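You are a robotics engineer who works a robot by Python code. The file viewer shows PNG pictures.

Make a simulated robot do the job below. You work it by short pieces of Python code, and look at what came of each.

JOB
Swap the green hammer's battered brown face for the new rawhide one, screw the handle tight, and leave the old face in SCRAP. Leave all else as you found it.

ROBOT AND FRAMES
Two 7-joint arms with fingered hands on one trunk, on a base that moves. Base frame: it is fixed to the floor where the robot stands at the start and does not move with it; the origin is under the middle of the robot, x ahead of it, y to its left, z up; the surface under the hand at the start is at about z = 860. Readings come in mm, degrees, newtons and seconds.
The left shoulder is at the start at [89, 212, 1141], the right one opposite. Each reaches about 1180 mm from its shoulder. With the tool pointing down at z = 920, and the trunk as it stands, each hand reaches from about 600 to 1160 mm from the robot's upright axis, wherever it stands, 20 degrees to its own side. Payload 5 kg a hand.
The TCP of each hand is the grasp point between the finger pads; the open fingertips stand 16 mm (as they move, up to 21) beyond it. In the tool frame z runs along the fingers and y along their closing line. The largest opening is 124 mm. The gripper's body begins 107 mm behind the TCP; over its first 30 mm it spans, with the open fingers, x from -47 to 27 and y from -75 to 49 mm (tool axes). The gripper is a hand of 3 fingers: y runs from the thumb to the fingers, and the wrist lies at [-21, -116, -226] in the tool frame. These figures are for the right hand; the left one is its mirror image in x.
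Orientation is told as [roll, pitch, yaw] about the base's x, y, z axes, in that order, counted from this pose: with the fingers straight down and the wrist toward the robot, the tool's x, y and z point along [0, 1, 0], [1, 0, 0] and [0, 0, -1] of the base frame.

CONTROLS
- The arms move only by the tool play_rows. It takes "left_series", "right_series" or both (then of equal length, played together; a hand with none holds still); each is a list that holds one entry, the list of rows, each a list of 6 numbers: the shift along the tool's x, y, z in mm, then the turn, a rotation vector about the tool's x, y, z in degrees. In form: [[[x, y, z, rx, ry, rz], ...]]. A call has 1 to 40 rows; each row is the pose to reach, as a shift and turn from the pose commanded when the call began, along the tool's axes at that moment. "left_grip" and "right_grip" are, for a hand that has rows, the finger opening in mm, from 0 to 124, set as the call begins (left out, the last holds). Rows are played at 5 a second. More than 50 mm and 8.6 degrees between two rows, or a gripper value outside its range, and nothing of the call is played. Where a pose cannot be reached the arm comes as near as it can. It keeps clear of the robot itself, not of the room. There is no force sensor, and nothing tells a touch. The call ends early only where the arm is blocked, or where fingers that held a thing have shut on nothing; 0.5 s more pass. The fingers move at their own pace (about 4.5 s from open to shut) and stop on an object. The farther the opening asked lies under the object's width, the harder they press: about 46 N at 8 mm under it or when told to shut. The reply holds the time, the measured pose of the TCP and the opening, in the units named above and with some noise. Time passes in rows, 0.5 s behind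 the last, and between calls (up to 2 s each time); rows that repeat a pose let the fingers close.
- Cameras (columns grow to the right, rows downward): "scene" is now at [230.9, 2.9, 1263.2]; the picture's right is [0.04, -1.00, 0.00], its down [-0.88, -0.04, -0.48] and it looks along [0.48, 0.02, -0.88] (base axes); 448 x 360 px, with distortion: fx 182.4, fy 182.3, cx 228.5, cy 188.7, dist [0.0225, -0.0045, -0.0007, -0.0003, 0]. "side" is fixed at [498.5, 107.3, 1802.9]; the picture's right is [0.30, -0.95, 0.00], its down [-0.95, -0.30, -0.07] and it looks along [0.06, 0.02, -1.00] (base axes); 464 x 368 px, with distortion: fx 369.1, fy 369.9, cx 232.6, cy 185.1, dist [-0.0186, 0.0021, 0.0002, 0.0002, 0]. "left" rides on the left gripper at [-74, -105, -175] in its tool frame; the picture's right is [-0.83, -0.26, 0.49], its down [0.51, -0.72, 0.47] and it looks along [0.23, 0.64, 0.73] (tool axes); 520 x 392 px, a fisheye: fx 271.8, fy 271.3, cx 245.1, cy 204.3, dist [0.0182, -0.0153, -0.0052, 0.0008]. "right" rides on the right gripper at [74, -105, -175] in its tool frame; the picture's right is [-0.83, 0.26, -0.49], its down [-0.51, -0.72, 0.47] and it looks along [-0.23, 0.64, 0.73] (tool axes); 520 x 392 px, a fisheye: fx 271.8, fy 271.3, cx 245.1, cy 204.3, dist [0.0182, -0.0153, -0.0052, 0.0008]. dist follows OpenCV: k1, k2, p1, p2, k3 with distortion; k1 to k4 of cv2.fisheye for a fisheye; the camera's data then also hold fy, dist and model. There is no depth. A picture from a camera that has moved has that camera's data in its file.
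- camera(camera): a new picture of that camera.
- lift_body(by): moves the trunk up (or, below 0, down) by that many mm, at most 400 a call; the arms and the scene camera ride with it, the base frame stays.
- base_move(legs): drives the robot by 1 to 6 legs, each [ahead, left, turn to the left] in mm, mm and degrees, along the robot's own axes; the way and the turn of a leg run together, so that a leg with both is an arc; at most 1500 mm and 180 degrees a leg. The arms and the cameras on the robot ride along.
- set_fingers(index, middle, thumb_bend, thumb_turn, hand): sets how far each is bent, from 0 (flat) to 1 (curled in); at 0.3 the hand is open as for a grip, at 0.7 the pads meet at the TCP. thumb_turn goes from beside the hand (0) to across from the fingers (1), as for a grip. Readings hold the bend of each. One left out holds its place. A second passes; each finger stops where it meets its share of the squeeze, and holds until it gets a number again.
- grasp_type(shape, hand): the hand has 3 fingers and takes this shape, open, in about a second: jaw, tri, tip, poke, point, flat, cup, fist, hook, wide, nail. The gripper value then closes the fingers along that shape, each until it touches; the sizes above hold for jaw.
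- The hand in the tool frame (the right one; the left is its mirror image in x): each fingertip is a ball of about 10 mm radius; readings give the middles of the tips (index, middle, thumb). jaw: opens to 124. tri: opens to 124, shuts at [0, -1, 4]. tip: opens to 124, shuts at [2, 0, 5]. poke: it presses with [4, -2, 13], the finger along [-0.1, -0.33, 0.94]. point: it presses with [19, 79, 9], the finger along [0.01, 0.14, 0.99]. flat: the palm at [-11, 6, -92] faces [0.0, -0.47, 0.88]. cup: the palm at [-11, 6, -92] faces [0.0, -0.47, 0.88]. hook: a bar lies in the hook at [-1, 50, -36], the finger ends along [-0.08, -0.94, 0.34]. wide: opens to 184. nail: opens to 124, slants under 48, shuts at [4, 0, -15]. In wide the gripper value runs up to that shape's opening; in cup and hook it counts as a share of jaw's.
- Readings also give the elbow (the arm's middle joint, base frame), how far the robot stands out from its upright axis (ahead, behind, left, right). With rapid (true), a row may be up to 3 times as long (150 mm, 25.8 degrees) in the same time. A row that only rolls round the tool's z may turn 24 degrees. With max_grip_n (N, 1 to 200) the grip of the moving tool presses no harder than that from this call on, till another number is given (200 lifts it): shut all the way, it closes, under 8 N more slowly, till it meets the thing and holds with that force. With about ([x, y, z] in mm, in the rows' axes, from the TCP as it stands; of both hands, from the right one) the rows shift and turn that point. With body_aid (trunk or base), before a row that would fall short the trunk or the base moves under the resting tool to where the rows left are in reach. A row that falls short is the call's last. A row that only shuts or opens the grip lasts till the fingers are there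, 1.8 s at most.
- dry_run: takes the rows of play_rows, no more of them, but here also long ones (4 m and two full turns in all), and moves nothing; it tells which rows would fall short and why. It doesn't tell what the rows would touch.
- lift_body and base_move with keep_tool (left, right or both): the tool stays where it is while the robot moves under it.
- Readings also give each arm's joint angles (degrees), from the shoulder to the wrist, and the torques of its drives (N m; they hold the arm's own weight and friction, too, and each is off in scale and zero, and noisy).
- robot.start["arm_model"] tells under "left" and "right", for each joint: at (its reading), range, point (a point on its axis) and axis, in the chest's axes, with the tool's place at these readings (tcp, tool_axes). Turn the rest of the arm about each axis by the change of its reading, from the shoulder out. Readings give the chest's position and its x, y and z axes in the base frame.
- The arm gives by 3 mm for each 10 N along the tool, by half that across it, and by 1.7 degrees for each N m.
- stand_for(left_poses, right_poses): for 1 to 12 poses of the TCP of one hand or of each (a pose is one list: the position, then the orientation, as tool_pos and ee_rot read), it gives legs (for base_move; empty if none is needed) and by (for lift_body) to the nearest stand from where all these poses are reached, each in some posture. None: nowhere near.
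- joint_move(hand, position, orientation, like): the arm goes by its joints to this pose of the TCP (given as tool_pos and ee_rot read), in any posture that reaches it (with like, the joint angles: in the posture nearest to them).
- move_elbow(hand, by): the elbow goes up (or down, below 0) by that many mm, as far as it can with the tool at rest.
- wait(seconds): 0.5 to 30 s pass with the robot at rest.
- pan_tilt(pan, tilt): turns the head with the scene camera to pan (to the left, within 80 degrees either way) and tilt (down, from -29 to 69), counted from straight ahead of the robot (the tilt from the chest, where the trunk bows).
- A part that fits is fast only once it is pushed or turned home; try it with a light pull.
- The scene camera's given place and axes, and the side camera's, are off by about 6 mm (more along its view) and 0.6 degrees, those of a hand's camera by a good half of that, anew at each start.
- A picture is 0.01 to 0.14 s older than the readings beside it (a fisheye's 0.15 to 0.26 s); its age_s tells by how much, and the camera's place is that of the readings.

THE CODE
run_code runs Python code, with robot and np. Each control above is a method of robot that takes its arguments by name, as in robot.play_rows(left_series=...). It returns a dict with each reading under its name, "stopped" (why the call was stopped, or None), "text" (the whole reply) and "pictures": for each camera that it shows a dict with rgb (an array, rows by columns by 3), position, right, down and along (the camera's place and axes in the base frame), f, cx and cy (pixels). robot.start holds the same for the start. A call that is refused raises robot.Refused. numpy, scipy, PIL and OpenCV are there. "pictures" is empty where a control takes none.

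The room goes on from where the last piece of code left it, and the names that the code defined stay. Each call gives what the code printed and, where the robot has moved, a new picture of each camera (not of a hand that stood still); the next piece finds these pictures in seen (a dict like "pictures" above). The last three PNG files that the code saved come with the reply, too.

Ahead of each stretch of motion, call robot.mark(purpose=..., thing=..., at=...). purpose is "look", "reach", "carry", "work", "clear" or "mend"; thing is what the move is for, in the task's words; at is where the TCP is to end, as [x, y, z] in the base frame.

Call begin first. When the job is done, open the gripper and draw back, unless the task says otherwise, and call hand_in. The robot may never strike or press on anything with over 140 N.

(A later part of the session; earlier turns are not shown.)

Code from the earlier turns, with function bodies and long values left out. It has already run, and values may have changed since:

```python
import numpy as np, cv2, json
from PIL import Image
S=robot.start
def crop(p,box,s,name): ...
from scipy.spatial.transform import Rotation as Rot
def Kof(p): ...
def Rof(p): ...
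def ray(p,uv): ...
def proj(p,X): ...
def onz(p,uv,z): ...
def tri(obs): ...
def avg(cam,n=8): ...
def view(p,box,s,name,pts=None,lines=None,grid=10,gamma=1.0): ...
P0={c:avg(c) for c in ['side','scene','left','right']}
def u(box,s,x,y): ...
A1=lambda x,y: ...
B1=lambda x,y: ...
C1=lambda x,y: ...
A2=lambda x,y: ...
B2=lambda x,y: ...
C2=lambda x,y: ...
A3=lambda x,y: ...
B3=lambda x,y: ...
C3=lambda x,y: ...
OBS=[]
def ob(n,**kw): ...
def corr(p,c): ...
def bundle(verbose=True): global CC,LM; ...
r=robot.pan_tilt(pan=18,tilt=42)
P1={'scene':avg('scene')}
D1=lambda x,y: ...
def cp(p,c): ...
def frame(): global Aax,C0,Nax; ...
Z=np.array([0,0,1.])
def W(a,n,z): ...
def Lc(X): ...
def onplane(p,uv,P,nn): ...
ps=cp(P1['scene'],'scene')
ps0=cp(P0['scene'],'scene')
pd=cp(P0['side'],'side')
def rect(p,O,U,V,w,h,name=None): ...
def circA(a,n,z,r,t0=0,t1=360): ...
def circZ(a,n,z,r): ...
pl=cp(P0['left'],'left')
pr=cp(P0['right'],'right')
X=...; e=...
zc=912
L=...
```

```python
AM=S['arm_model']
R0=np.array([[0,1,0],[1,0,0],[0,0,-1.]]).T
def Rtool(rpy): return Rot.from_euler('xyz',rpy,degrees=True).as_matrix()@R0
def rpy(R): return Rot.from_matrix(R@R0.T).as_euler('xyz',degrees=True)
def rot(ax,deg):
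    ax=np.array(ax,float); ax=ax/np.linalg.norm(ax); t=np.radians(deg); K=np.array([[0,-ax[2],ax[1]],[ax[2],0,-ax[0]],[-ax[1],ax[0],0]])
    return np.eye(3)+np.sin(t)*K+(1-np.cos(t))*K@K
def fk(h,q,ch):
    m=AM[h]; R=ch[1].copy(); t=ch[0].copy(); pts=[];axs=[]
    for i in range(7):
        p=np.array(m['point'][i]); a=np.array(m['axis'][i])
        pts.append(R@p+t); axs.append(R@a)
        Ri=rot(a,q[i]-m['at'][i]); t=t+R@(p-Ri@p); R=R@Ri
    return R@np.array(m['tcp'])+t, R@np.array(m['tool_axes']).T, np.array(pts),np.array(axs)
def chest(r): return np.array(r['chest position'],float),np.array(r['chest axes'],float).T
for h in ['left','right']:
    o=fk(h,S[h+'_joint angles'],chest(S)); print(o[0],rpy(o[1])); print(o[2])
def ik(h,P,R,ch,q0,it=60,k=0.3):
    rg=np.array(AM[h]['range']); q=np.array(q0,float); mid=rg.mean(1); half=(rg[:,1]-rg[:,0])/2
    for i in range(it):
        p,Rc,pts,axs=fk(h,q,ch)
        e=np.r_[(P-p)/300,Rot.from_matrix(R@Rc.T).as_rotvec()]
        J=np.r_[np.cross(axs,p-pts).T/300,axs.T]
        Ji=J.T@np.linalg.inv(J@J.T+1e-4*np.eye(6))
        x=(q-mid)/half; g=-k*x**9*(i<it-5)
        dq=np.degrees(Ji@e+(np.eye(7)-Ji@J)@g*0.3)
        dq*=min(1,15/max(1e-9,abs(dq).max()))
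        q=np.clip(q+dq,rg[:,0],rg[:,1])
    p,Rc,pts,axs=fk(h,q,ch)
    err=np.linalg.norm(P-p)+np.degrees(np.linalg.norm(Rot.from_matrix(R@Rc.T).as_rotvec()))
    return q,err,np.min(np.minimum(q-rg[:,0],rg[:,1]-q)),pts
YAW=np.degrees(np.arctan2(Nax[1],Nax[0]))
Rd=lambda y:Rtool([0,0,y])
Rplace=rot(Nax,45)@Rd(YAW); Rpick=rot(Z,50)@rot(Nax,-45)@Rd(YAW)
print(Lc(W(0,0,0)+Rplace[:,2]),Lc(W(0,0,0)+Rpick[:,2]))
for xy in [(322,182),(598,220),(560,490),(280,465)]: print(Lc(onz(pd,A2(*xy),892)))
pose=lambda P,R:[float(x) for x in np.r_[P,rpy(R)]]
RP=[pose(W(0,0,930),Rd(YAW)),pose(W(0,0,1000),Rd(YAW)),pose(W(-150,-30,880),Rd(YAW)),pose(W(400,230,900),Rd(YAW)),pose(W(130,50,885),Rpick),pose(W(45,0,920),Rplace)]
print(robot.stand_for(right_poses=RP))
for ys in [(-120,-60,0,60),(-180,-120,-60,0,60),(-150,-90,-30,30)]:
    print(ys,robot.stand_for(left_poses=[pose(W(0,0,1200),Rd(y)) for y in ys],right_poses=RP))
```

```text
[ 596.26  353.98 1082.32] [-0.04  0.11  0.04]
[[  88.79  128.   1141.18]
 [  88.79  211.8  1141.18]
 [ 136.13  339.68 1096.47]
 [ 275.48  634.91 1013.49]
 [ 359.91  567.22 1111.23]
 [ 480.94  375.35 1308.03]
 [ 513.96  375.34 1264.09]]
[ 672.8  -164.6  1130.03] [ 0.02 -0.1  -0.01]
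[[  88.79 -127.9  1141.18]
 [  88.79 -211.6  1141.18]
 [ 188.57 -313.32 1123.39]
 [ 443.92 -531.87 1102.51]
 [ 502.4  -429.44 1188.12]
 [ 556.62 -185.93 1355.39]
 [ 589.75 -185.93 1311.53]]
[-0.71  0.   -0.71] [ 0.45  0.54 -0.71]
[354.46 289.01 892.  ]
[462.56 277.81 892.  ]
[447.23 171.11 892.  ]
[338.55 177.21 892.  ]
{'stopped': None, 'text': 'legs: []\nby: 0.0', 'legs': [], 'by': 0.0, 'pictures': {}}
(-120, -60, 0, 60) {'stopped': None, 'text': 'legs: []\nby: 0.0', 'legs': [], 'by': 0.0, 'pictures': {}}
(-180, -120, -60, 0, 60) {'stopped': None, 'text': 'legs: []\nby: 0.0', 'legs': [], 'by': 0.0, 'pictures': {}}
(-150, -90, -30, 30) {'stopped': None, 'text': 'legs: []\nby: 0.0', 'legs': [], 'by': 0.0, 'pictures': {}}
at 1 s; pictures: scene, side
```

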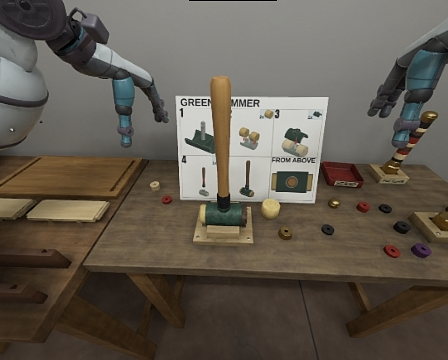

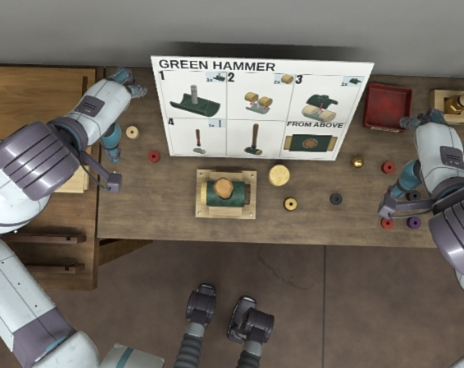

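```python
from scipy.spatial.transform import Slerp
def interp(P0_,R0_,P1_,R1_,ds=40,da=8):
    rv=Rot.from_matrix(R1_@R0_.T).as_rotvec()
    n=int(max(1,np.ceil(np.linalg.norm(P1_-P0_)/ds),np.ceil(np.degrees(np.linalg.norm(rv))/da)))
    return [(P0_+(P1_-P0_)*i/n,Rot.from_rotvec(rv*i/n).as_matrix()@R0_) for i in range(1,n+1)]
def follow(h,q,ch,keys,it=25,pr=True):
    P,R=fk(h,q,ch)[:2]; out=[]
    for nm,P2,R2 in keys:
        me=0;mm=999
        for p,r_ in interp(P,R,P2,R2,60,12):
            q,e,m,pts=ik(h,p,r_,ch,q,it); me=max(me,e);mm=min(mm,m)
        P,R=P2,R2; out.append((nm,q,me,mm,pts))
        if pr: print(nm,np.round(q),'err %.1f marg %.0f'%(me,mm),'elb',np.round(pts[3]))
    return out
ch=chest(S)
for dx,dz in [(0,0),(-120,0)]:
    c2=(ch[0]+[dx,0,dz],ch[1]); print('----',dx,dz)
    o=follow('left',S['left_joint angles'],c2,[(y,W(0,0,1200),Rd(y)) for y in range(0,121,20)])
    o=follow('left',o[0][1],c2,[(y,W(0,0,1200),Rd(y)) for y in range(-20,-241,-20)])
    follow('right',S['right_joint angles'],c2,[('above',W(0,0,1000),Rd(YAW)),('shell',W(0,0,930),Rd(YAW)),('park',W(-150,-30,880),Rd(YAW)),('old',W(35,0,930),Rd(YAW)),('scrap',W(400,230,900),Rd(YAW)),('pick',W(130,50,885),Rpick),('place',W(45,0,920),Rplace),('park',W(-150,-30,880),Rd(YAW))])
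```

```text
---- 0 0
0 [ 148.   52.  -71.  133.   90. -102.   79.] err 0.0 marg 10 elb [ 374.  570. 1284.]
20 [ 158.   48.  -82.  132.   93. -108.  100.] err 0.0 marg 7 elb [ 372.  544. 1339.]
40 [ 164.   43.  -91.  129.   99. -113.  119.] err 0.0 marg 2 elb [ 373.  511. 1386.]
60 [ 170.   38. -100.  125.  107. -115.  138.] err 2.6 marg 0 elb [ 368.  476. 1428.]
80 [ 170.   34. -105.  120.  117. -115.  155.] err 29.5 marg 0 elb [ 383.  447. 1438.]
100 [ 170.   31. -110.  114.  127. -115.  172.] err 41.9 marg 0 elb [ 392.  427. 1444.]
120 [ 170.   27. -122.  111.  140. -113.  172.] err 102.5 marg 0 elb [ 405.  402. 1448.]
-20 [143.  56. -67. 132.  94. -92.  58.] err 0.0 marg 11 elb [ 359.  593. 1253.]
-40 [137.  58. -62. 129. 100. -85.  36.] err 0.0 marg 13 elb [ 354.  603. 1223.]
-60 [132.  58. -58. 125. 109. -82.  13.] err 0.0 marg 17 elb [ 362.  602. 1201.]
-80 [128.  56. -56. 120. 119. -84.  -7.] err 0.0 marg 22 elb [ 381.  590. 1185.]
-100 [126.  52. -54. 114. 127. -90. -26.] err 0.0 marg 25 elb [ 408.  569. 1175.]
-120 [126.  47. -56. 110. 135. -97. -42.] err 0.0 marg 18 elb [ 433.  544. 1177.]
-140 [ 130.   44.  -62.  106.  141. -104.  -59.] err 0.0 marg 11 elb [ 449.  523. 1199.]
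-160 [ 137.   42.  -73.  103.  147. -110.  -78.] err 0.0 marg 5 elb [ 454.  506. 1243.]
-180 [ 148.   39.  -87.  102.  151. -115. -101.] err 0.0 marg 0 elb [ 445.  487. 1307.]
-200 [ 161.   35. -103.  103.  151. -115. -127.] err 12.4 marg 0 elb [ 419.  459. 1387.]
-220 [ 169.   31. -111.  106.  145. -115. -151.] err 19.1 marg 0 elb [ 395.  430. 1439.]
-240 [ 170.   30. -112.  110.  137. -115. -170.] err 36.0 marg 0 elb [ 395.  421. 1445.]
above [ 137.   21.  -90.  131. -114.   89.  -84.] err 0.0 marg 13 elb [ 535. -348. 1252.]
shell [ 135.   20.  -97.  132. -121.   85.  -80.] err 0.0 marg 12 elb [ 543. -341. 1226.]
park [ 135.   -2. -102.  123. -122.   87.  -66.] err 0.0 marg 14 elb [ 558. -158. 1228.]
old [ 138.   24. -101.  134. -121.   81.  -81.] err 0.0 marg 10 elb [ 527. -378. 1246.]
scrap [ 128.   49.  -98.   97. -111.   55. -139.] err 0.0 marg 12 elb [ 430. -548. 1162.]
pick [ 133.   32. -113.  138. -156.   74. -138.] err 0.0 marg 6 elb [ 506. -441. 1199.]
place [ 101.   49.  -77.  137. -134.   49.  -84.] err 0.0 marg 6 elb [ 408. -547. 1015.]
park [ 129.   -1.  -98.  123. -125.   92.  -69.] err 0.0 marg 7 elb [ 564. -166. 1185.]
---- -120 0
0 [142.  48. -73. 119.  81. -99.  68.] err 0.0 marg 13 elb [ 293.  545. 1260.]
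20 [ 152.   45.  -85.  118.   82. -103.   89.] err 0.0 marg 12 elb [ 287.  523. 1320.]
40 [ 160.   40.  -95.  115.   88. -109.  108.] err 0.0 marg 6 elb [ 286.  489. 1371.]
60 [ 165.   34. -104.  110.   96. -113.  126.] err 0.0 marg 2 elb [ 284.  451. 1412.]
80 [ 169.   29. -111.  104.  107. -115.  142.] err 0.2 marg 0 elb [ 282.  413. 1444.]
100 [ 170.   24. -118.   98.  119. -115.  157.] err 19.7 marg 0 elb [ 290.  380. 1456.]
120 [ 170.   21. -124.   92.  130. -115.  172.] err 32.9 marg 0 elb [ 297.  356. 1459.]
-20 [139.  51. -71. 117.  86. -88.  47.] err 0.0 marg 22 elb [ 278.  565. 1242.]
-40 [135.  53. -67. 114.  95. -83.  25.] err 0.0 marg 28 elb [ 277.  571. 1219.]
-60 [131.  51. -63. 109. 105. -82.   3.] err 0.0 marg 32 elb [ 287.  566. 1202.]
-80 [129.  49. -61. 103. 115. -86. -18.] err 0.0 marg 29 elb [ 305.  550. 1191.]
-100 [128.  45. -61.  97. 124. -93. -37.] err 0.0 marg 22 elb [ 327.  527. 1190.]
-120 [ 131.   41.  -66.   91.  132. -101.  -55.] err 0.0 marg 14 elb [ 344.  504. 1206.]
-140 [ 137.   38.  -75.   86.  139. -108.  -74.] err 0.0 marg 7 elb [ 353.  481. 1243.]
-160 [ 145.   35.  -89.   83.  145. -114.  -96.] err 0.0 marg 1 elb [ 351.  456. 1296.]
-180 [ 157.   30. -107.   82.  149. -115. -122.] err 11.8 marg 0 elb [ 333.  420. 1373.]
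-200 [ 166.   24. -120.   84.  147. -115. -148.] err 21.1 marg 0 elb [ 313.  380. 1430.]
-220 [ 170.   21. -124.   87.  140. -115. -169.] err 22.3 marg 0 elb [ 297.  358. 1459.]
-240 [ 165.   25. -113.   91.  127. -115. -172.] err 48.8 marg 0 elb [ 312.  381. 1430.]
above [ 132.   23.  -88.  117. -117.   84. -100.] err 0.0 marg 14 elb [ 418. -363. 1212.]
shell [ 130.   23.  -94.  118. -123.   80.  -96.] err 0.0 marg 26 elb [ 422. -363. 1188.]
park [ 130.    4. -100.  112. -125.   82.  -82.] err 0.0 marg 27 elb [ 446. -209. 1189.]
old [ 134.   26.  -99.  119. -121.   75.  -96.] err 0.0 marg 25 elb [ 407. -393. 1214.]
scrap [ 127.   37.  -98.   73. -101.   51. -154.] err 0.0 marg 18 elb [ 372. -471. 1161.]
pick [ 136.   32. -115.  123. -152.   59. -144.] err 0.0 marg 12 elb [ 385. -438. 1218.]
place [ 111.   45.  -85.  120. -121.   38.  -95.] err 0.0 marg 18 elb [ 322. -527. 1064.]
park [ 128.    4.  -99.  112. -126.   83.  -83.] err 0.0 marg 22 elb [ 447. -211. 1177.]
at 1 s; pictures: none, as the robot has not moved
```

```python
LAST=dict(r)
def meas(h,r=None):
    r=r or LAST; return np.array(r[h+'_tool_pos'],float),Rtool(r[h+'_ee_rot'])
CMD={h:meas(h) for h in ['left','right']}
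def torows(h,poses):
    P,R=CMD[h]
    return [[float(v) for v in np.r_[R.T@(p-P),np.degrees(Rot.from_matrix(R.T@r_).as_rotvec())]] for p,r_ in poses]
def path(h,keys,ds=35,da=7.5,smooth=2,start=None):
    P,R=start or CMD[h]; out=[(P,R)]
    for k in keys:
        out+=interp(P,R,np.array(k[0],float),k[1],k[2] if len(k)>2 else ds,da); P,R=np.array(k[0],float),k[1]
    for _ in range(smooth):
        new=[out[0]]
        for i in range(1,len(out)-1):
            p=(out[i-1][0]+2*out[i][0]+out[i+1][0])/4; Ri=out[i][1]
            v=(Rot.from_matrix(out[i-1][1]@Ri.T).as_rotvec()+Rot.from_matrix(out[i+1][1]@Ri.T).as_rotvec())/4
            new.append((p,Rot.from_rotvec(v).as_matrix()@Ri))
        out=new+[out[-1]]
    return out[1:]
def show(h,r=None):
    r=r or LAST; P,R=meas(h,r)
    print(h,'t',r['time_s'],'stop',r['stopped'],'loc',Lc(P),'rpy',r[h+'_ee_rot'],'d',Lc(P)-Lc(CMD[h][0]),'drot',np.degrees(Rot.from_matrix(R@CMD[h][1].T).as_rotvec()),'w',r[h+'_width'])
    print('   tips',r[h+'_fingertips'],'q',r[h+'_joint angles'],'tq',r[h+'_joint torques'],'chest',r['chest position'])
def play(h,poses,grip=None,**kw):
    global LAST
    a={h+'_series':[torows(h,poses)]}
    if grip is not None: a[h+'_grip']=grip
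    r=robot.play_rows(**a,**kw); LAST=r
    CMD[h]=poses[-1]; show(h)
    if r['stopped']: print(r['text']); CMD[h]=meas(h)
    return r
def dry(h,poses):
    r=robot.dry_run(**{h+'_series':[torows(h,poses)]}); print(len(poses),r['text'])
HO=np.array([4,1,0.])
HX=W(0,0,0)
def hp(y,z): R=Rd(y); return (HX+z*Z-R@HO,R)
dry('left',[(CMD['left'][0]+[-20,-20,130],Rd(-40)),hp(-110,1270),hp(-150,1255),hp(-150,1198),hp(-90,1198),hp(-30,1198),hp(30,1198),hp(30,1240)])
dry('right',[(W(0,0,1000),Rd(YAW)),(W(0,0,930),Rd(YAW)),(W(0,0,1000),Rd(YAW)),(W(-150,-30,880),Rd(YAW)),(W(35,0,930),Rd(YAW)),(W(400,230,900),Rd(YAW)),(W(130,50,885),Rpick),(W(45,0,920),Rplace),(W(-150,-30,880),Rd(YAW))])
view(P0['right'],(260,270,440,392),7,'a.png',gamma=.7)
view(P1['scene'],(330,90,448,270),6,'b.png',gamma=.7)
view(P0['scene'],(320,0,448,140),7,'c.png',gamma=.7)
```

```text
8 every row is in reach
left fingertips at the last pose, as now bent (base frame): [[595.0, 154.0, 1235.0], [583.0, 176.0, 1234.0], [467.0, 91.0, 1237.0]]
9 every row is in reach
right fingertips at the last pose, as now bent (base frame): [[528.0, 294.0, 876.0], [536.0, 271.0, 875.0], [392.0, 248.0, 878.0]]
at 1 s; pictures: scene, side, a.png, b.png, c.png
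```

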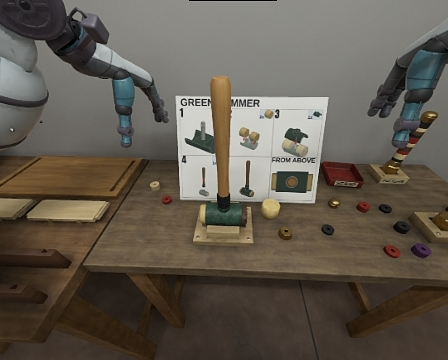

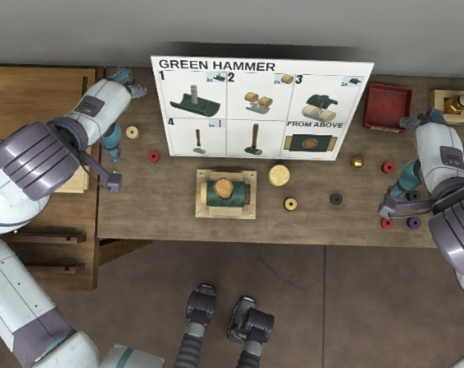

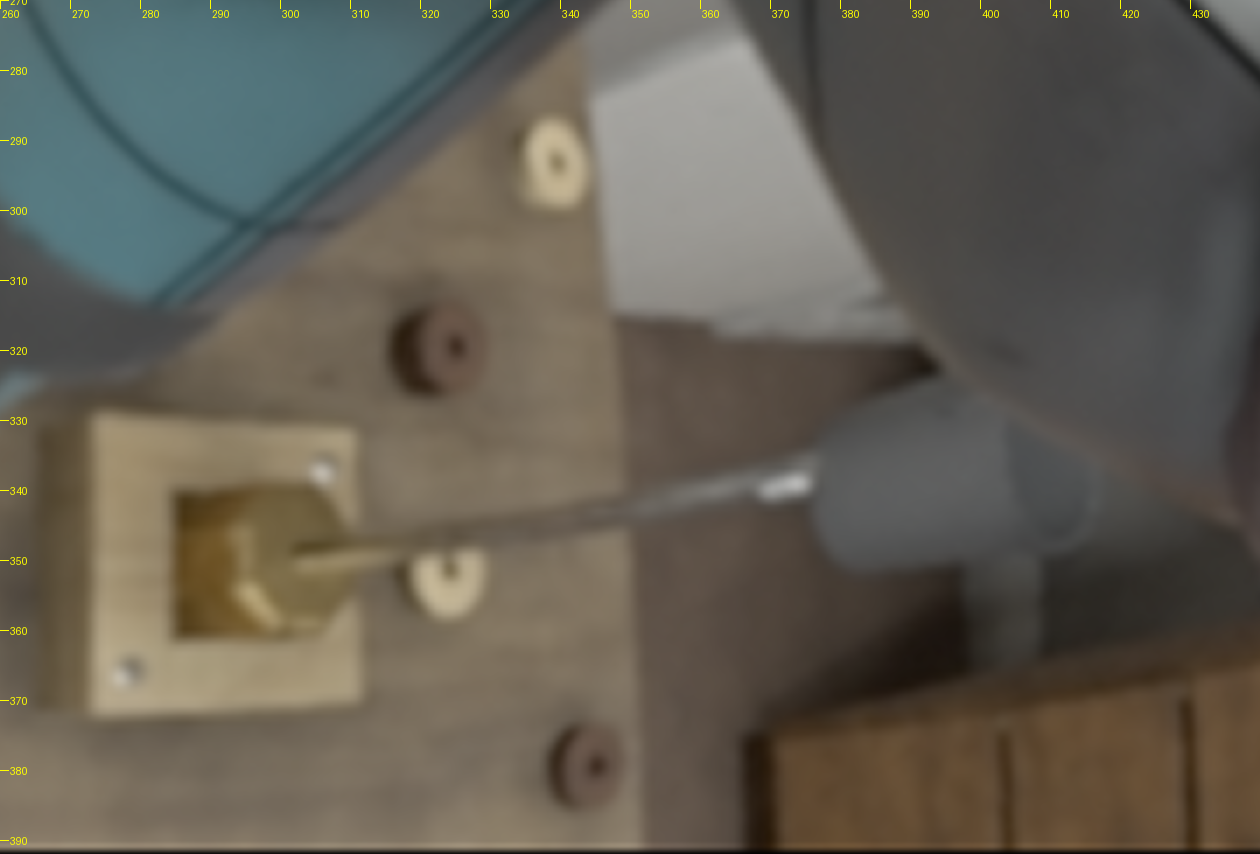

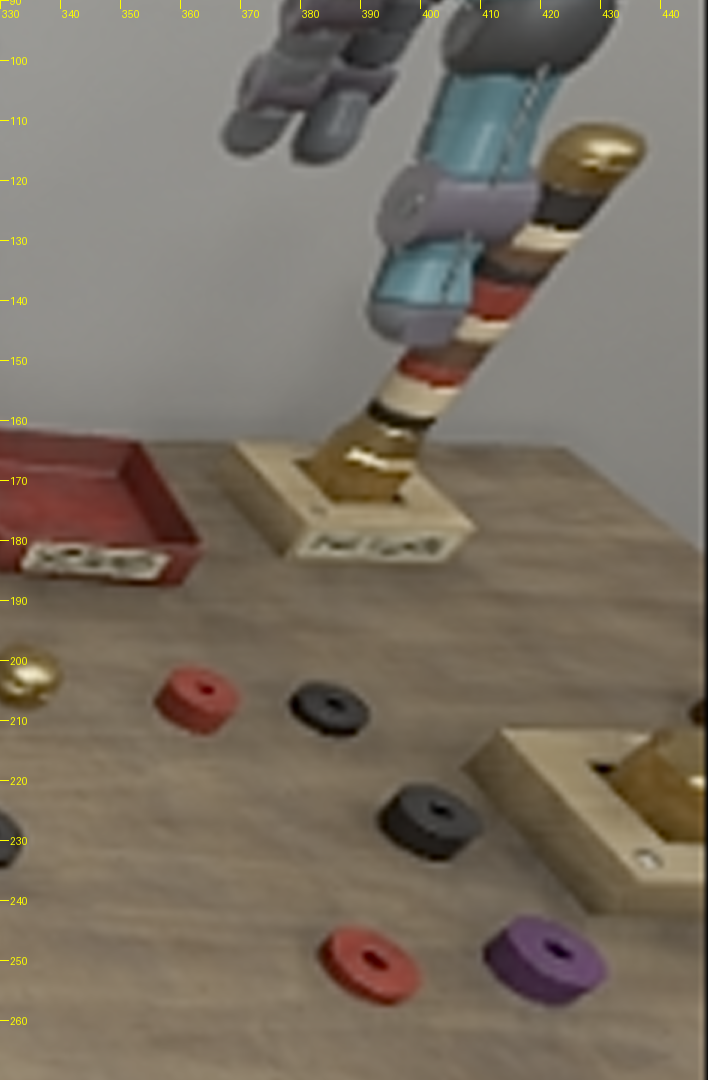

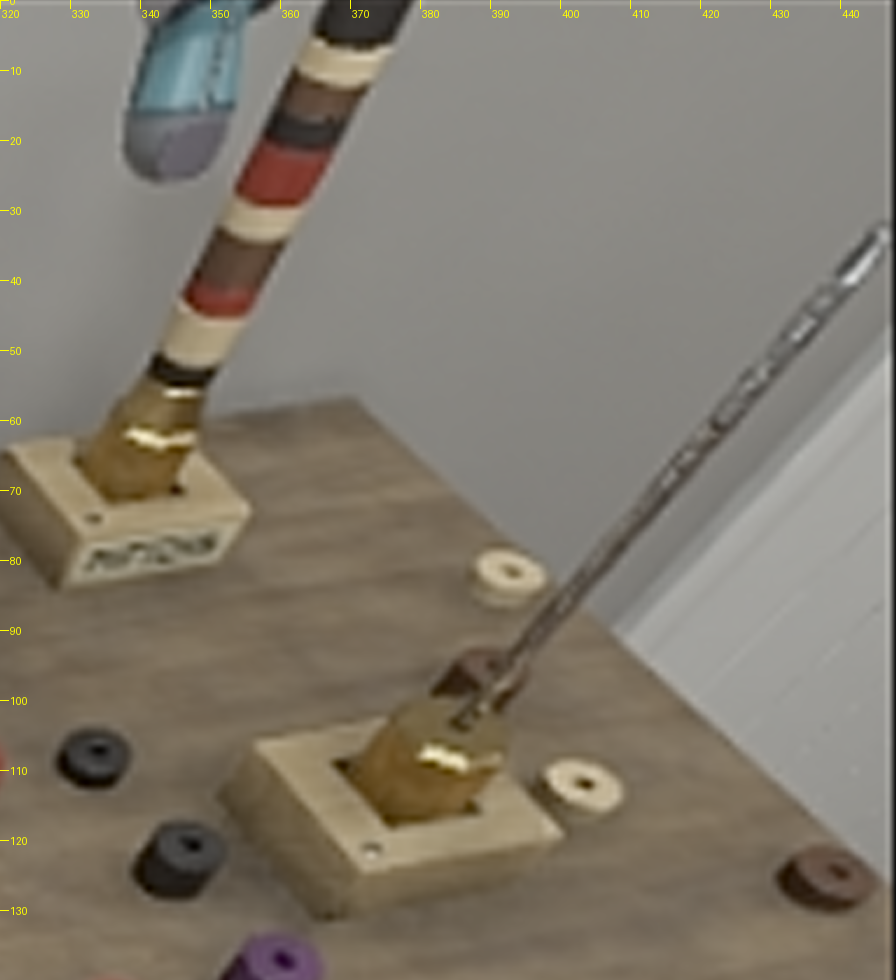

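```python
X,e=tri([(pr,(302.5,349)),(ps0,(386.3,103))]);print('rod base',Lc(X),e)
print('rod top',Lc(onplane(pr,(376,338.5),X,Aax)))
ROD=X
P=CMD['left'][0]
pp=path('left',[(P+[-15,-25,110],Rd(-35)),(W(-70,25,1265),Rd(-100)),hp(-150,1255)],smooth=4)
print(len(pp)); print(np.array([Lc(p) for p,_ in pp]))
robot.mark(purpose="reach",thing="green hammer's handle",at=[float(v) for v in hp(-150,1198)[0]])
r=play('left',pp,grip=64)
P2={c:avg(c,6) for c in ['left','scene','side']}
view(P2['left'],(0,0,520,392),2.5,'a.png',grid=20)
```

```text
rod base [564.99   9.48 917.37] [array([0.7, 0.3]), array([-0.7,  0.1])]
rod top [ 564.99    7.8  1075.06]
21
[[-193.03  120.8  1104.9 ]
 [-188.98  116.56 1126.85]
 [-184.68  112.17 1148.35]
 [-179.53  107.29 1168.33]
 [-172.65  101.42 1185.25]
 [-163.62   94.3  1198.34]
 [-152.88   86.19 1208.38]
 [-141.27   77.58 1216.88]
 [-129.42   68.83 1224.94]
 [-117.53   60.07 1232.96]
 [-105.66   51.32 1240.93]
 [ -93.86   42.74 1248.61]
 [ -82.34   34.72 1255.26]
 [ -71.35   27.84 1259.84]
 [ -61.04   22.38 1261.84]
 [ -51.27   18.05 1261.77]
 [ -41.78   14.29 1260.68]
 [ -32.36   10.69 1259.29]
 [ -22.94    7.12 1257.86]
 [ -13.53    3.54 1256.43]
 [  -4.12   -0.04 1255.  ]]
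left t 5.9 stop None loc [  -4.6    -1.79 1255.7 ] rpy [0.0, 0.0, -150.3] d [-0.47 -1.75  0.7 ] drot [ 0.   0.  -0.3] w 63.1
   tips [[-8.0, 40.9, 5.1], [15.1, 42.2, 5.1], [0.3, -42.6, 4.0]] q [128.3, 37.4, -52.9, 100.1, 144.6, -115.2, -58.9] tq [38.83, -1.12, 12.96, -3.67, 1.11, 0.56, 0.12] chest [72.4, -1.1, 1153.9]
at 6 s; pictures: scene, left, side, a.png
```

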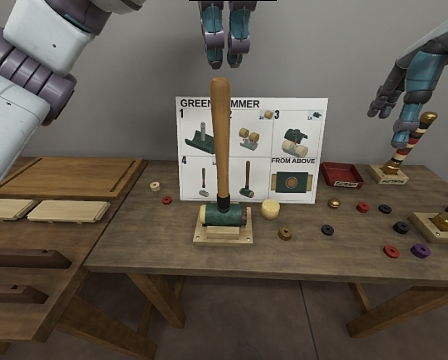

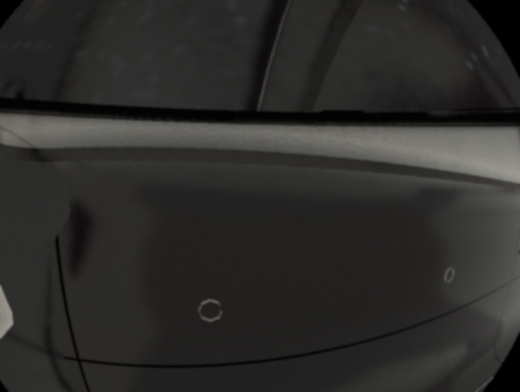

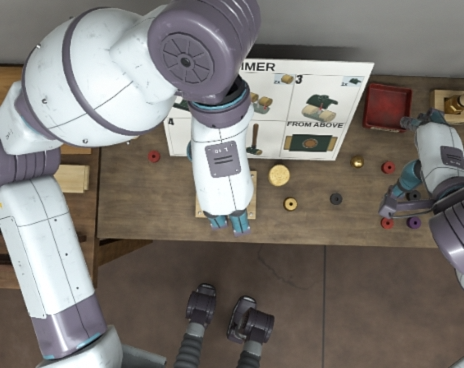

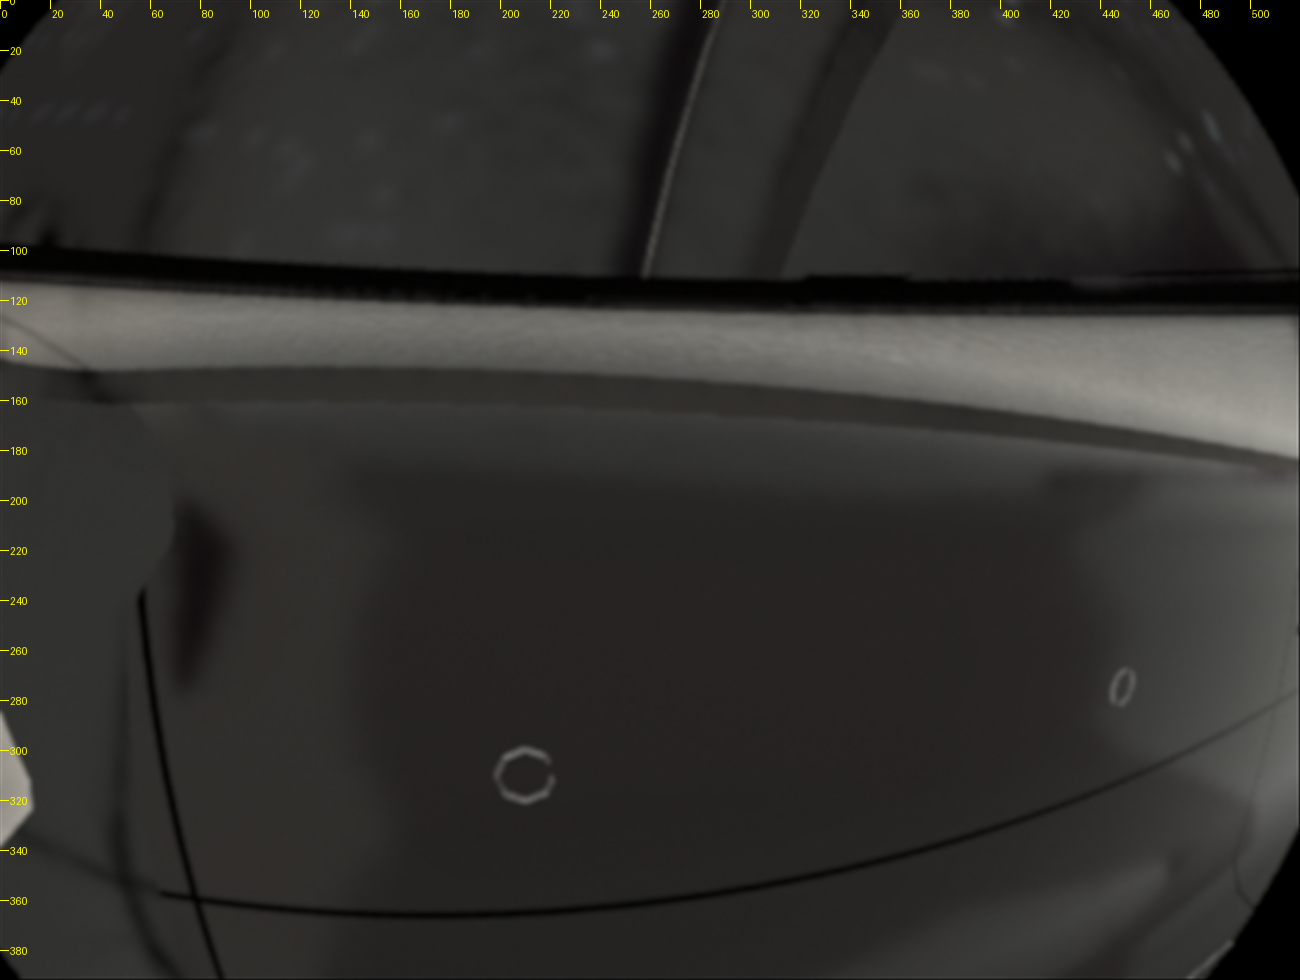

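```python
def tips(h,r=None):
    r=r or LAST; P,R=meas(h,r); return P+np.array(r[h+'_fingertips'])@R.T
def ball(p,X,rad=10):
    d=X-p['position']; d/=np.linalg.norm(d); e1=np.cross(d,[0.1,0.2,1]); e1/=np.linalg.norm(e1); e2=np.cross(d,e1)
    return [X+rad*(np.cos(t)*e1+np.sin(t)*e2) for t in np.linspace(0,2*np.pi,30)]
p=cp(P2['scene'],'scene')
print(Lc(tips('left')))
view(p,(185,20,265,110),11,'a.png',lines=[ball(p,X) for X in tips('left')]+[circZ(0,0,1209,15.5),circZ(0,0,1221,12)],gamma=.7)
p=cp(P2['side'],'side')
view(p,(185,160,275,245),11,'b.png',lines=[ball(p,X) for X in tips('left')],pts=list(LM.values()),gamma=.7)
view(ps,(100,80,448,160),4,'c.png',lines=[ball(ps,X) for X in np.r_[tips('left',S),tips('right',S)]],gamma=.7)
print(LAST['text'])
```

```text
[[  -2.29  -43.4  1250.6 ]
 [  20.42  -38.98 1250.6 ]
 [ -14.78   39.58 1251.7 ]]
time_s: 5.9
left_tool_pos: [525.8, 134.7, 1255.7]
left_ee_rot: [0.0, 0.0, -150.3]
left_width: 63.1
left_shape: jaw
left_bend: [0.49, 0.49, 0.5, 1.0]
left_fingertips: [[-8.0, 40.9, 5.1], [15.1, 42.2, 5.1], [0.3, -42.6, 4.0]]
left_joint angles: [128.3, 37.4, -52.9, 100.1, 144.6, -115.2, -58.9]
left_joint torques: [38.83, -1.12, 12.96, -3.67, 1.11, 0.56, 0.12]
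left_elbow: [483.5, 480.7, 1199.1]
right_tool_pos: [671.2, -164.2, 1129.4]
right_ee_rot: [0.0, 0.0, 0.1]
right_width: 123.6
right_shape: jaw
right_bend: [0.3, 0.3, 0.3, 0.97]
right_fingertips: [[8.8, 70.7, 3.7], [-16.2, 72.5, 5.3], [0.5, -72.1, 2.4]]
right_joint angles: [112.9, 45.1, -47.3, 121.3, -115.4, 109.5, -120.6]
right_joint torques: [35.27, 5.61, 15.56, -0.76, -1.49, -1.0, 0.18]
right_elbow: [440.5, -532.0, 1099.8]
left joints allow a turn about the tool's z of: [30.0, -190.0]
trunk travel left (down, up): [-333.0, 231.0]
robot x, y, heading: [1.3, -1.2, 0.1]
stands out: [768.0, 288.0, 575.0, 625.0]
chest position: [72.4, -1.1, 1153.9]
chest axes: [[0.8358, 0.0001, -0.549], [0.0001, 1.0, 0.0003], [0.549, -0.0003, 0.8358]]
head pan, tilt: [17.9, 42.1]
at 6 s; pictures: a.png, b.png, c.png
```

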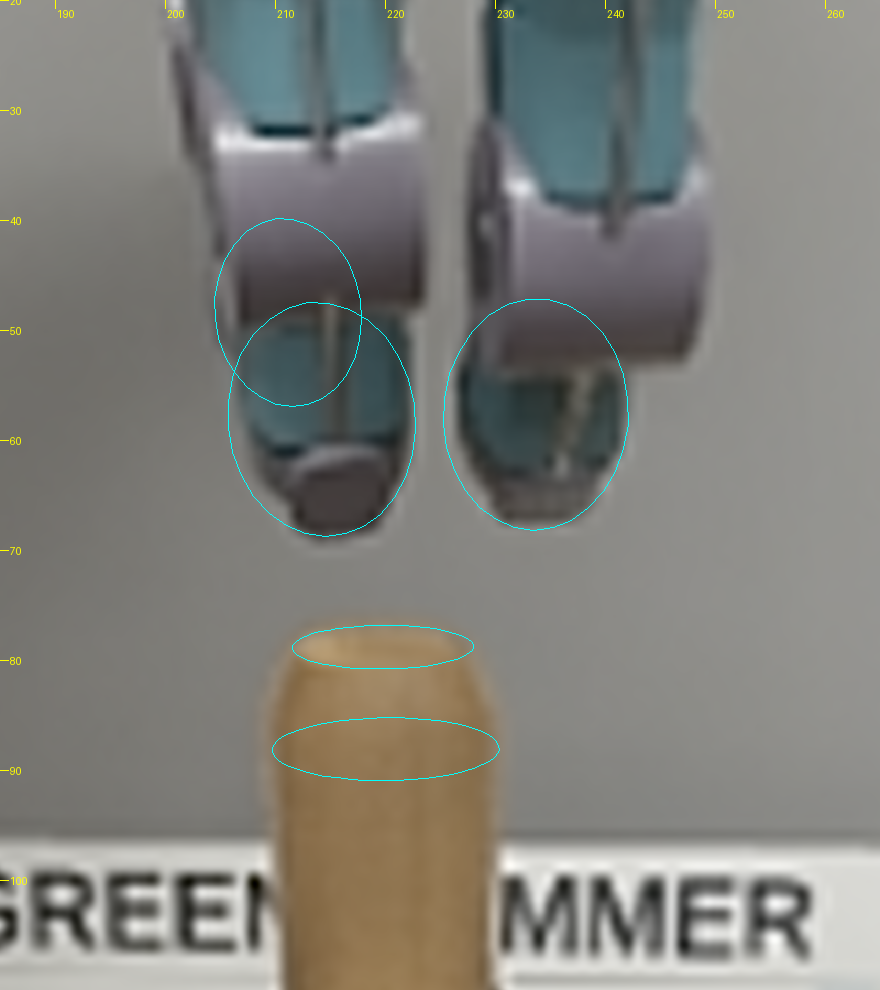

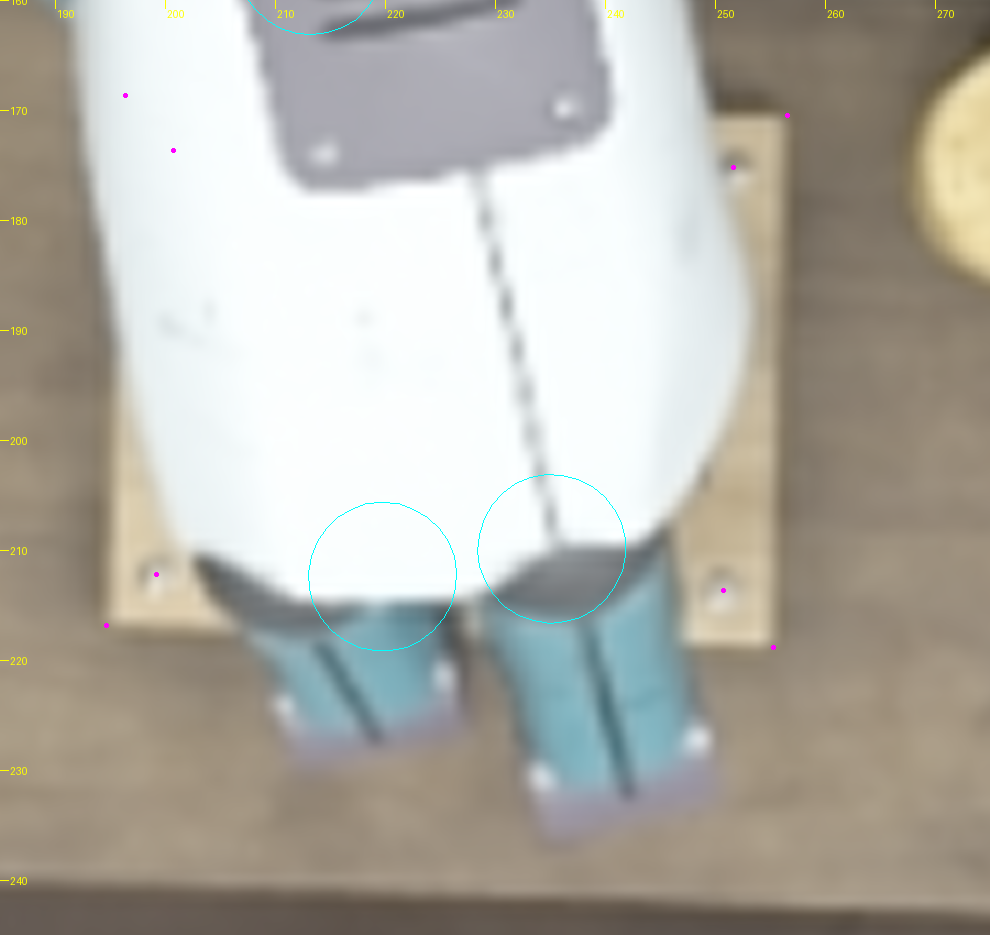

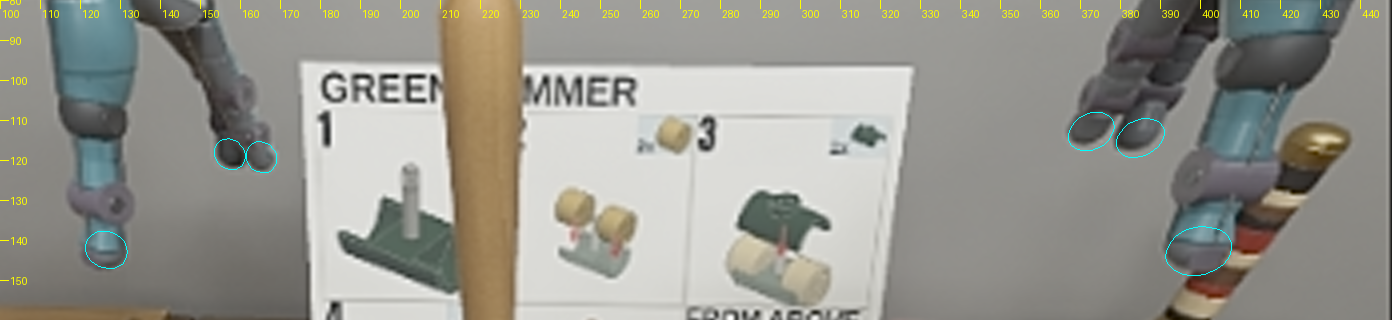

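```python
r=play('left',path('left',[hp(-150,1196)],ds=16),grip=48)
r=play('left',[CMD['left']],grip=16,max_grip_n=200)
print(Lc(tips('left')))
p=cp(avg('scene',4),'scene')
view(p,(170,40,280,250),5,'a.png',lines=[ball(p,X) for X in tips('left')]+[circZ(0,0,1165,15),circZ(0,0,985,15),circZ(0,0,950,15)],gamma=.7)
```

```text
left t 7.1 stop None loc [  -5.39   -0.53 1196.1 ] rpy [0.0, -0.1, -150.1] d [-1.27 -0.5   0.1 ] drot [-0.05  0.09 -0.1 ] w 48.5
   tips [[-7.9, 33.4, 4.9], [15.4, 34.0, 5.2], [-0.2, -34.0, 3.0]] q [123.5, 39.7, -53.8, 105.0, 141.0, -112.5, -61.4] tq [38.74, -0.93, 13.1, -3.02, 1.24, 0.55, 0.1] chest [71.9, 0.4, 1152.7]
left t 8.6 stop None loc [  -5.43   -1.04 1196.  ] rpy [0.0, -0.1, -150.2] d [-1.3 -1.   0. ] drot [-0.05  0.09 -0.2 ] w 24.9
   tips [[-7.9, 19.8, 4.5], [15.7, 22.2, 4.5], [0.0, -20.1, 1.8]] q [123.4, 39.7, -53.7, 105.0, 141.0, -112.5, -61.4] tq [39.48, -0.82, 13.6, -2.7, 1.25, 1.0, 0.09] chest [71.8, 0.4, 1152.7]
[[  -8.18  -22.19 1191.53]
 [  15.28  -18.67 1191.54]
 [ -10.4    18.43 1194.16]]
at 9 s; pictures: scene, left, side, a.png
```

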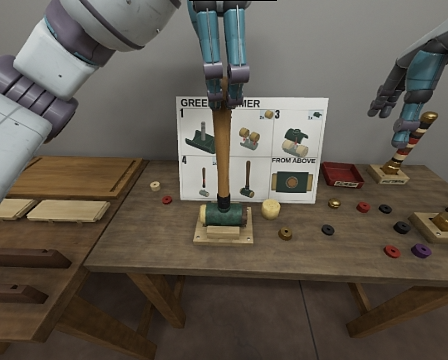

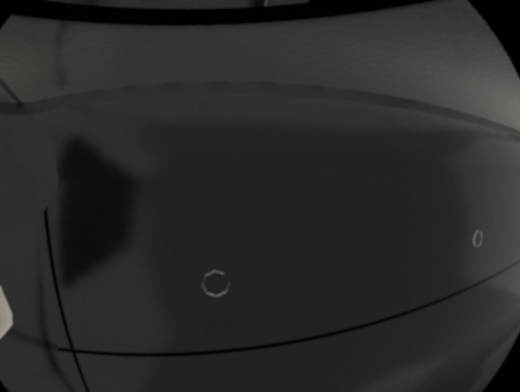

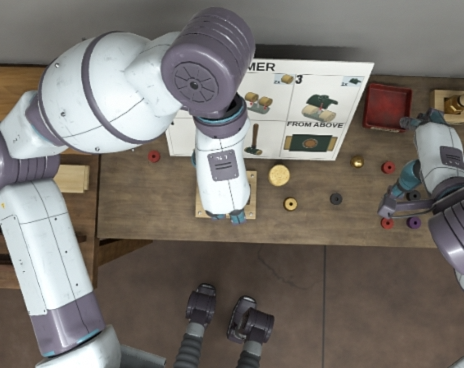

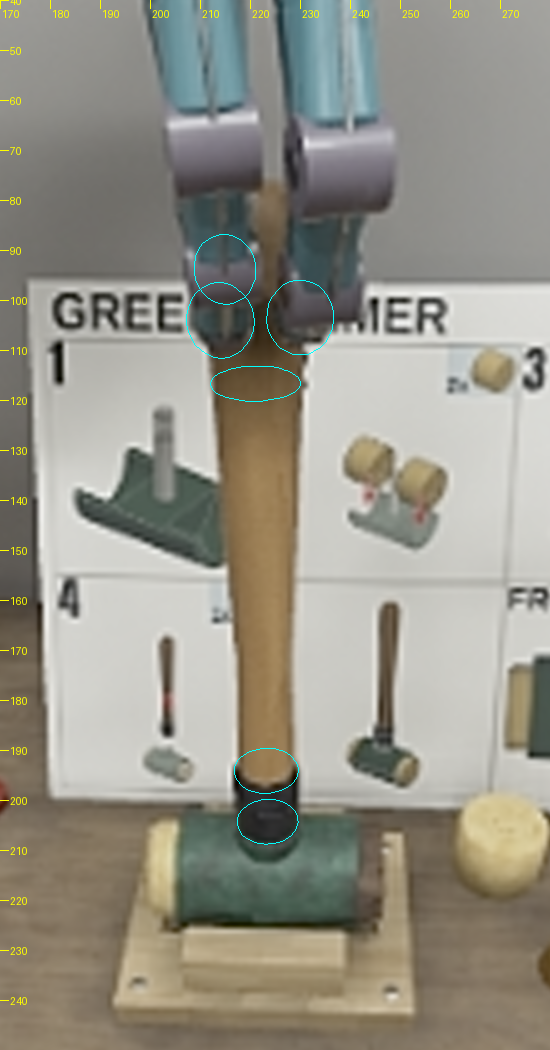

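```python
P3={'scene':p}
def twist(h,deg,dz,off,step=8.4):
    P,R=CMD[h]; c=P+R@np.array(off,float); n=int(np.ceil(abs(deg)/step))+1
    w=np.ones(n); w[0]=w[-1]=0.5; s=np.cumsum(w)/w.sum()
    return [(c+rot(Z,deg*t)@(P-c)+Z*dz*t,rot(Z,deg*t)@R) for t in s]
pp=twist('left',180,1.5,[5.3,1.6,0])
dry('left',pp)
robot.mark(purpose="work",thing="green hammer's handle",at=[float(v) for v in pp[-1][0]])
r=play('left',pp)
P4={c:avg(c,6) for c in ['left','scene','side']}
p=cp(P4['scene'],'scene')
view(p,(170,40,280,250),5,'a.png',lines=[ball(p,X) for X in tips('left')]+[circZ(0,0,1165,15),circZ(0,0,985,15),circZ(0,0,950,15)],gamma=.7)
p=cp(P4['left'],'left')
view(p,(200,150,520,392),4,'b.png',pts=list(LM.values()),lines=[ball(p,X) for X in tips('left')]+[circZ(0,0,1221,12),circZ(0,0,1165,15),circZ(0,0,985,15),circZ(0,0,950,15)],gamma=.7)
print(r['text'])
```

```text
23 every row is in reach
left fingertips at the last pose, as now bent (base frame): [[551.0, 127.0, 1193.0], [541.0, 149.0, 1193.0], [512.0, 114.0, 1195.0]]
left t 10.8 stop stopped in row 10 (left hand): the held thing left the tool; the commanded pose is now the measured one loc [  -1.88   -5.86 1196.  ] rpy [0.0, 0.1, -79.9] d [-8.82 -5.39 -1.5 ] drot [   0.05    0.11 -109.9 ] w 12.8
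   tips [[-8.6, 16.8, 4.9], [14.7, 17.7, 4.8], [-0.2, -19.2, 4.4]] q [130.1, 56.7, -58.0, 120.6, 119.8, -82.8, -7.3] tq [29.77, -2.18, 12.86, -5.94, 0.38, 1.27, 0.02] chest [71.4, 0.8, 1151.4]
time_s: 10.8
left_tool_pos: [522.6, 131.0, 1196.0]
left_ee_rot: [0.0, 0.1, -79.9]
left_width: 12.8
left_shape: jaw
left_bend: [0.65, 0.65, 0.67, 1.0]
left_fingertips: [[-8.6, 16.8, 4.9], [14.7, 17.7, 4.8], [-0.2, -19.2, 4.4]]
left_joint angles: [130.1, 56.7, -58.0, 120.6, 119.8, -82.8, -7.3]
left_joint torques: [29.77, -2.18, 12.86, -5.94, 0.38, 1.27, 0.02]
left_elbow: [371.2, 597.2, 1190.0]
right_tool_pos: [671.1, -163.9, 1129.5]
right_ee_rot: [0.0, 0.0, 0.1]
right_width: 123.6
right_shape: jaw
right_bend: [0.3, 0.3, 0.3, 0.97]
right_fingertips: [[8.8, 70.7, 3.7], [-16.2, 72.5, 5.3], [0.5, -72.1, 2.4]]
right_joint angles: [113.4, 45.0, -47.1, 121.2, -115.2, 109.8, -120.6]
right_joint torques: [35.89, 4.99, 15.03, -0.89, -1.49, -0.72, 0.11]
right_elbow: [444.3, -529.4, 1101.3]
left joints allow a turn about the tool's z of: [120.0, -130.0]
trunk travel left (down, up): [-331.0, 232.0]
robot x, y, heading: [1.3, -1.1, 0.1]
stands out: [768.0, 289.0, 686.0, 624.0]
chest position: [71.4, 0.8, 1151.4]
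chest axes: [[0.8341, 0.0, -0.5516], [0.0001, 1.0, 0.0001], [0.5516, -0.0001, 0.8341]]
head pan, tilt: [17.9, 42.1]
stopped in row 10 (left hand): the held thing left the tool; the commanded pose is now the measured one
time_s: 10.8
left_tool_pos: [522.6, 131.0, 1196.0]
left_ee_rot: [0.0, 0.1, -79.9]
left_width: 12.8
left_shape: jaw
left_bend: [0.65, 0.65, 0.67, 1.0]
left_fingertips: [[-8.6, 16.8, 4.9], [14.7, 17.7, 4.8], [-0.2, -19.2, 4.4]]
left_joint angles: [130.1, 56.7, -58.0, 120.6, 119.8, -82.8, -7.3]
left_joint torques: [29.77, -2.18, 12.86, -5.94, 0.38, 1.27, 0.02]
left_elbow: [371.2, 597.2, 1190.0]
right_tool_pos: [671.1, -163.9, 1129.5]
right_ee_rot: [0.0, 0.0, 0.1]
right_width: 123.6
right_shape: jaw
right_bend: [0.3, 0.3, 0.3, 0.97]
right_fingertips: [[8.8, 70.7, 3.7], [-16.2, 72.5, 5.3], [0.5, -72.1, 2.4]]
right_joint angles: [113.4, 45.0, -47.1, 121.2, -115.2, 109.8, -120.6]
right_joint torques: [35.89, 4.99, 15.03, -0.89, -1.49, -0.72, 0.11]
right_elbow: [444.3, -529.4, 1101.3]
left joints allow a turn about the tool's z of: [120.0, -130.0]
trunk travel left (down, up): [-331.0, 232.0]
robot x, y, heading: [1.3, -1.1, 0.1]
stands out: [768.0, 289.0, 686.0, 624.0]
chest position: [71.4, 0.8, 1151.4]
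chest axes: [[0.8341, 0.0, -0.5516], [0.0001, 1.0, 0.0001], [0.5516, -0.0001, 0.8341]]
head pan, tilt: [17.9, 42.1]
stopped in row 10 (left hand): the held thing left the tool; the commanded pose is now the measured one
at 11 s; pictures: scene, left, side, a.png, b.png
```

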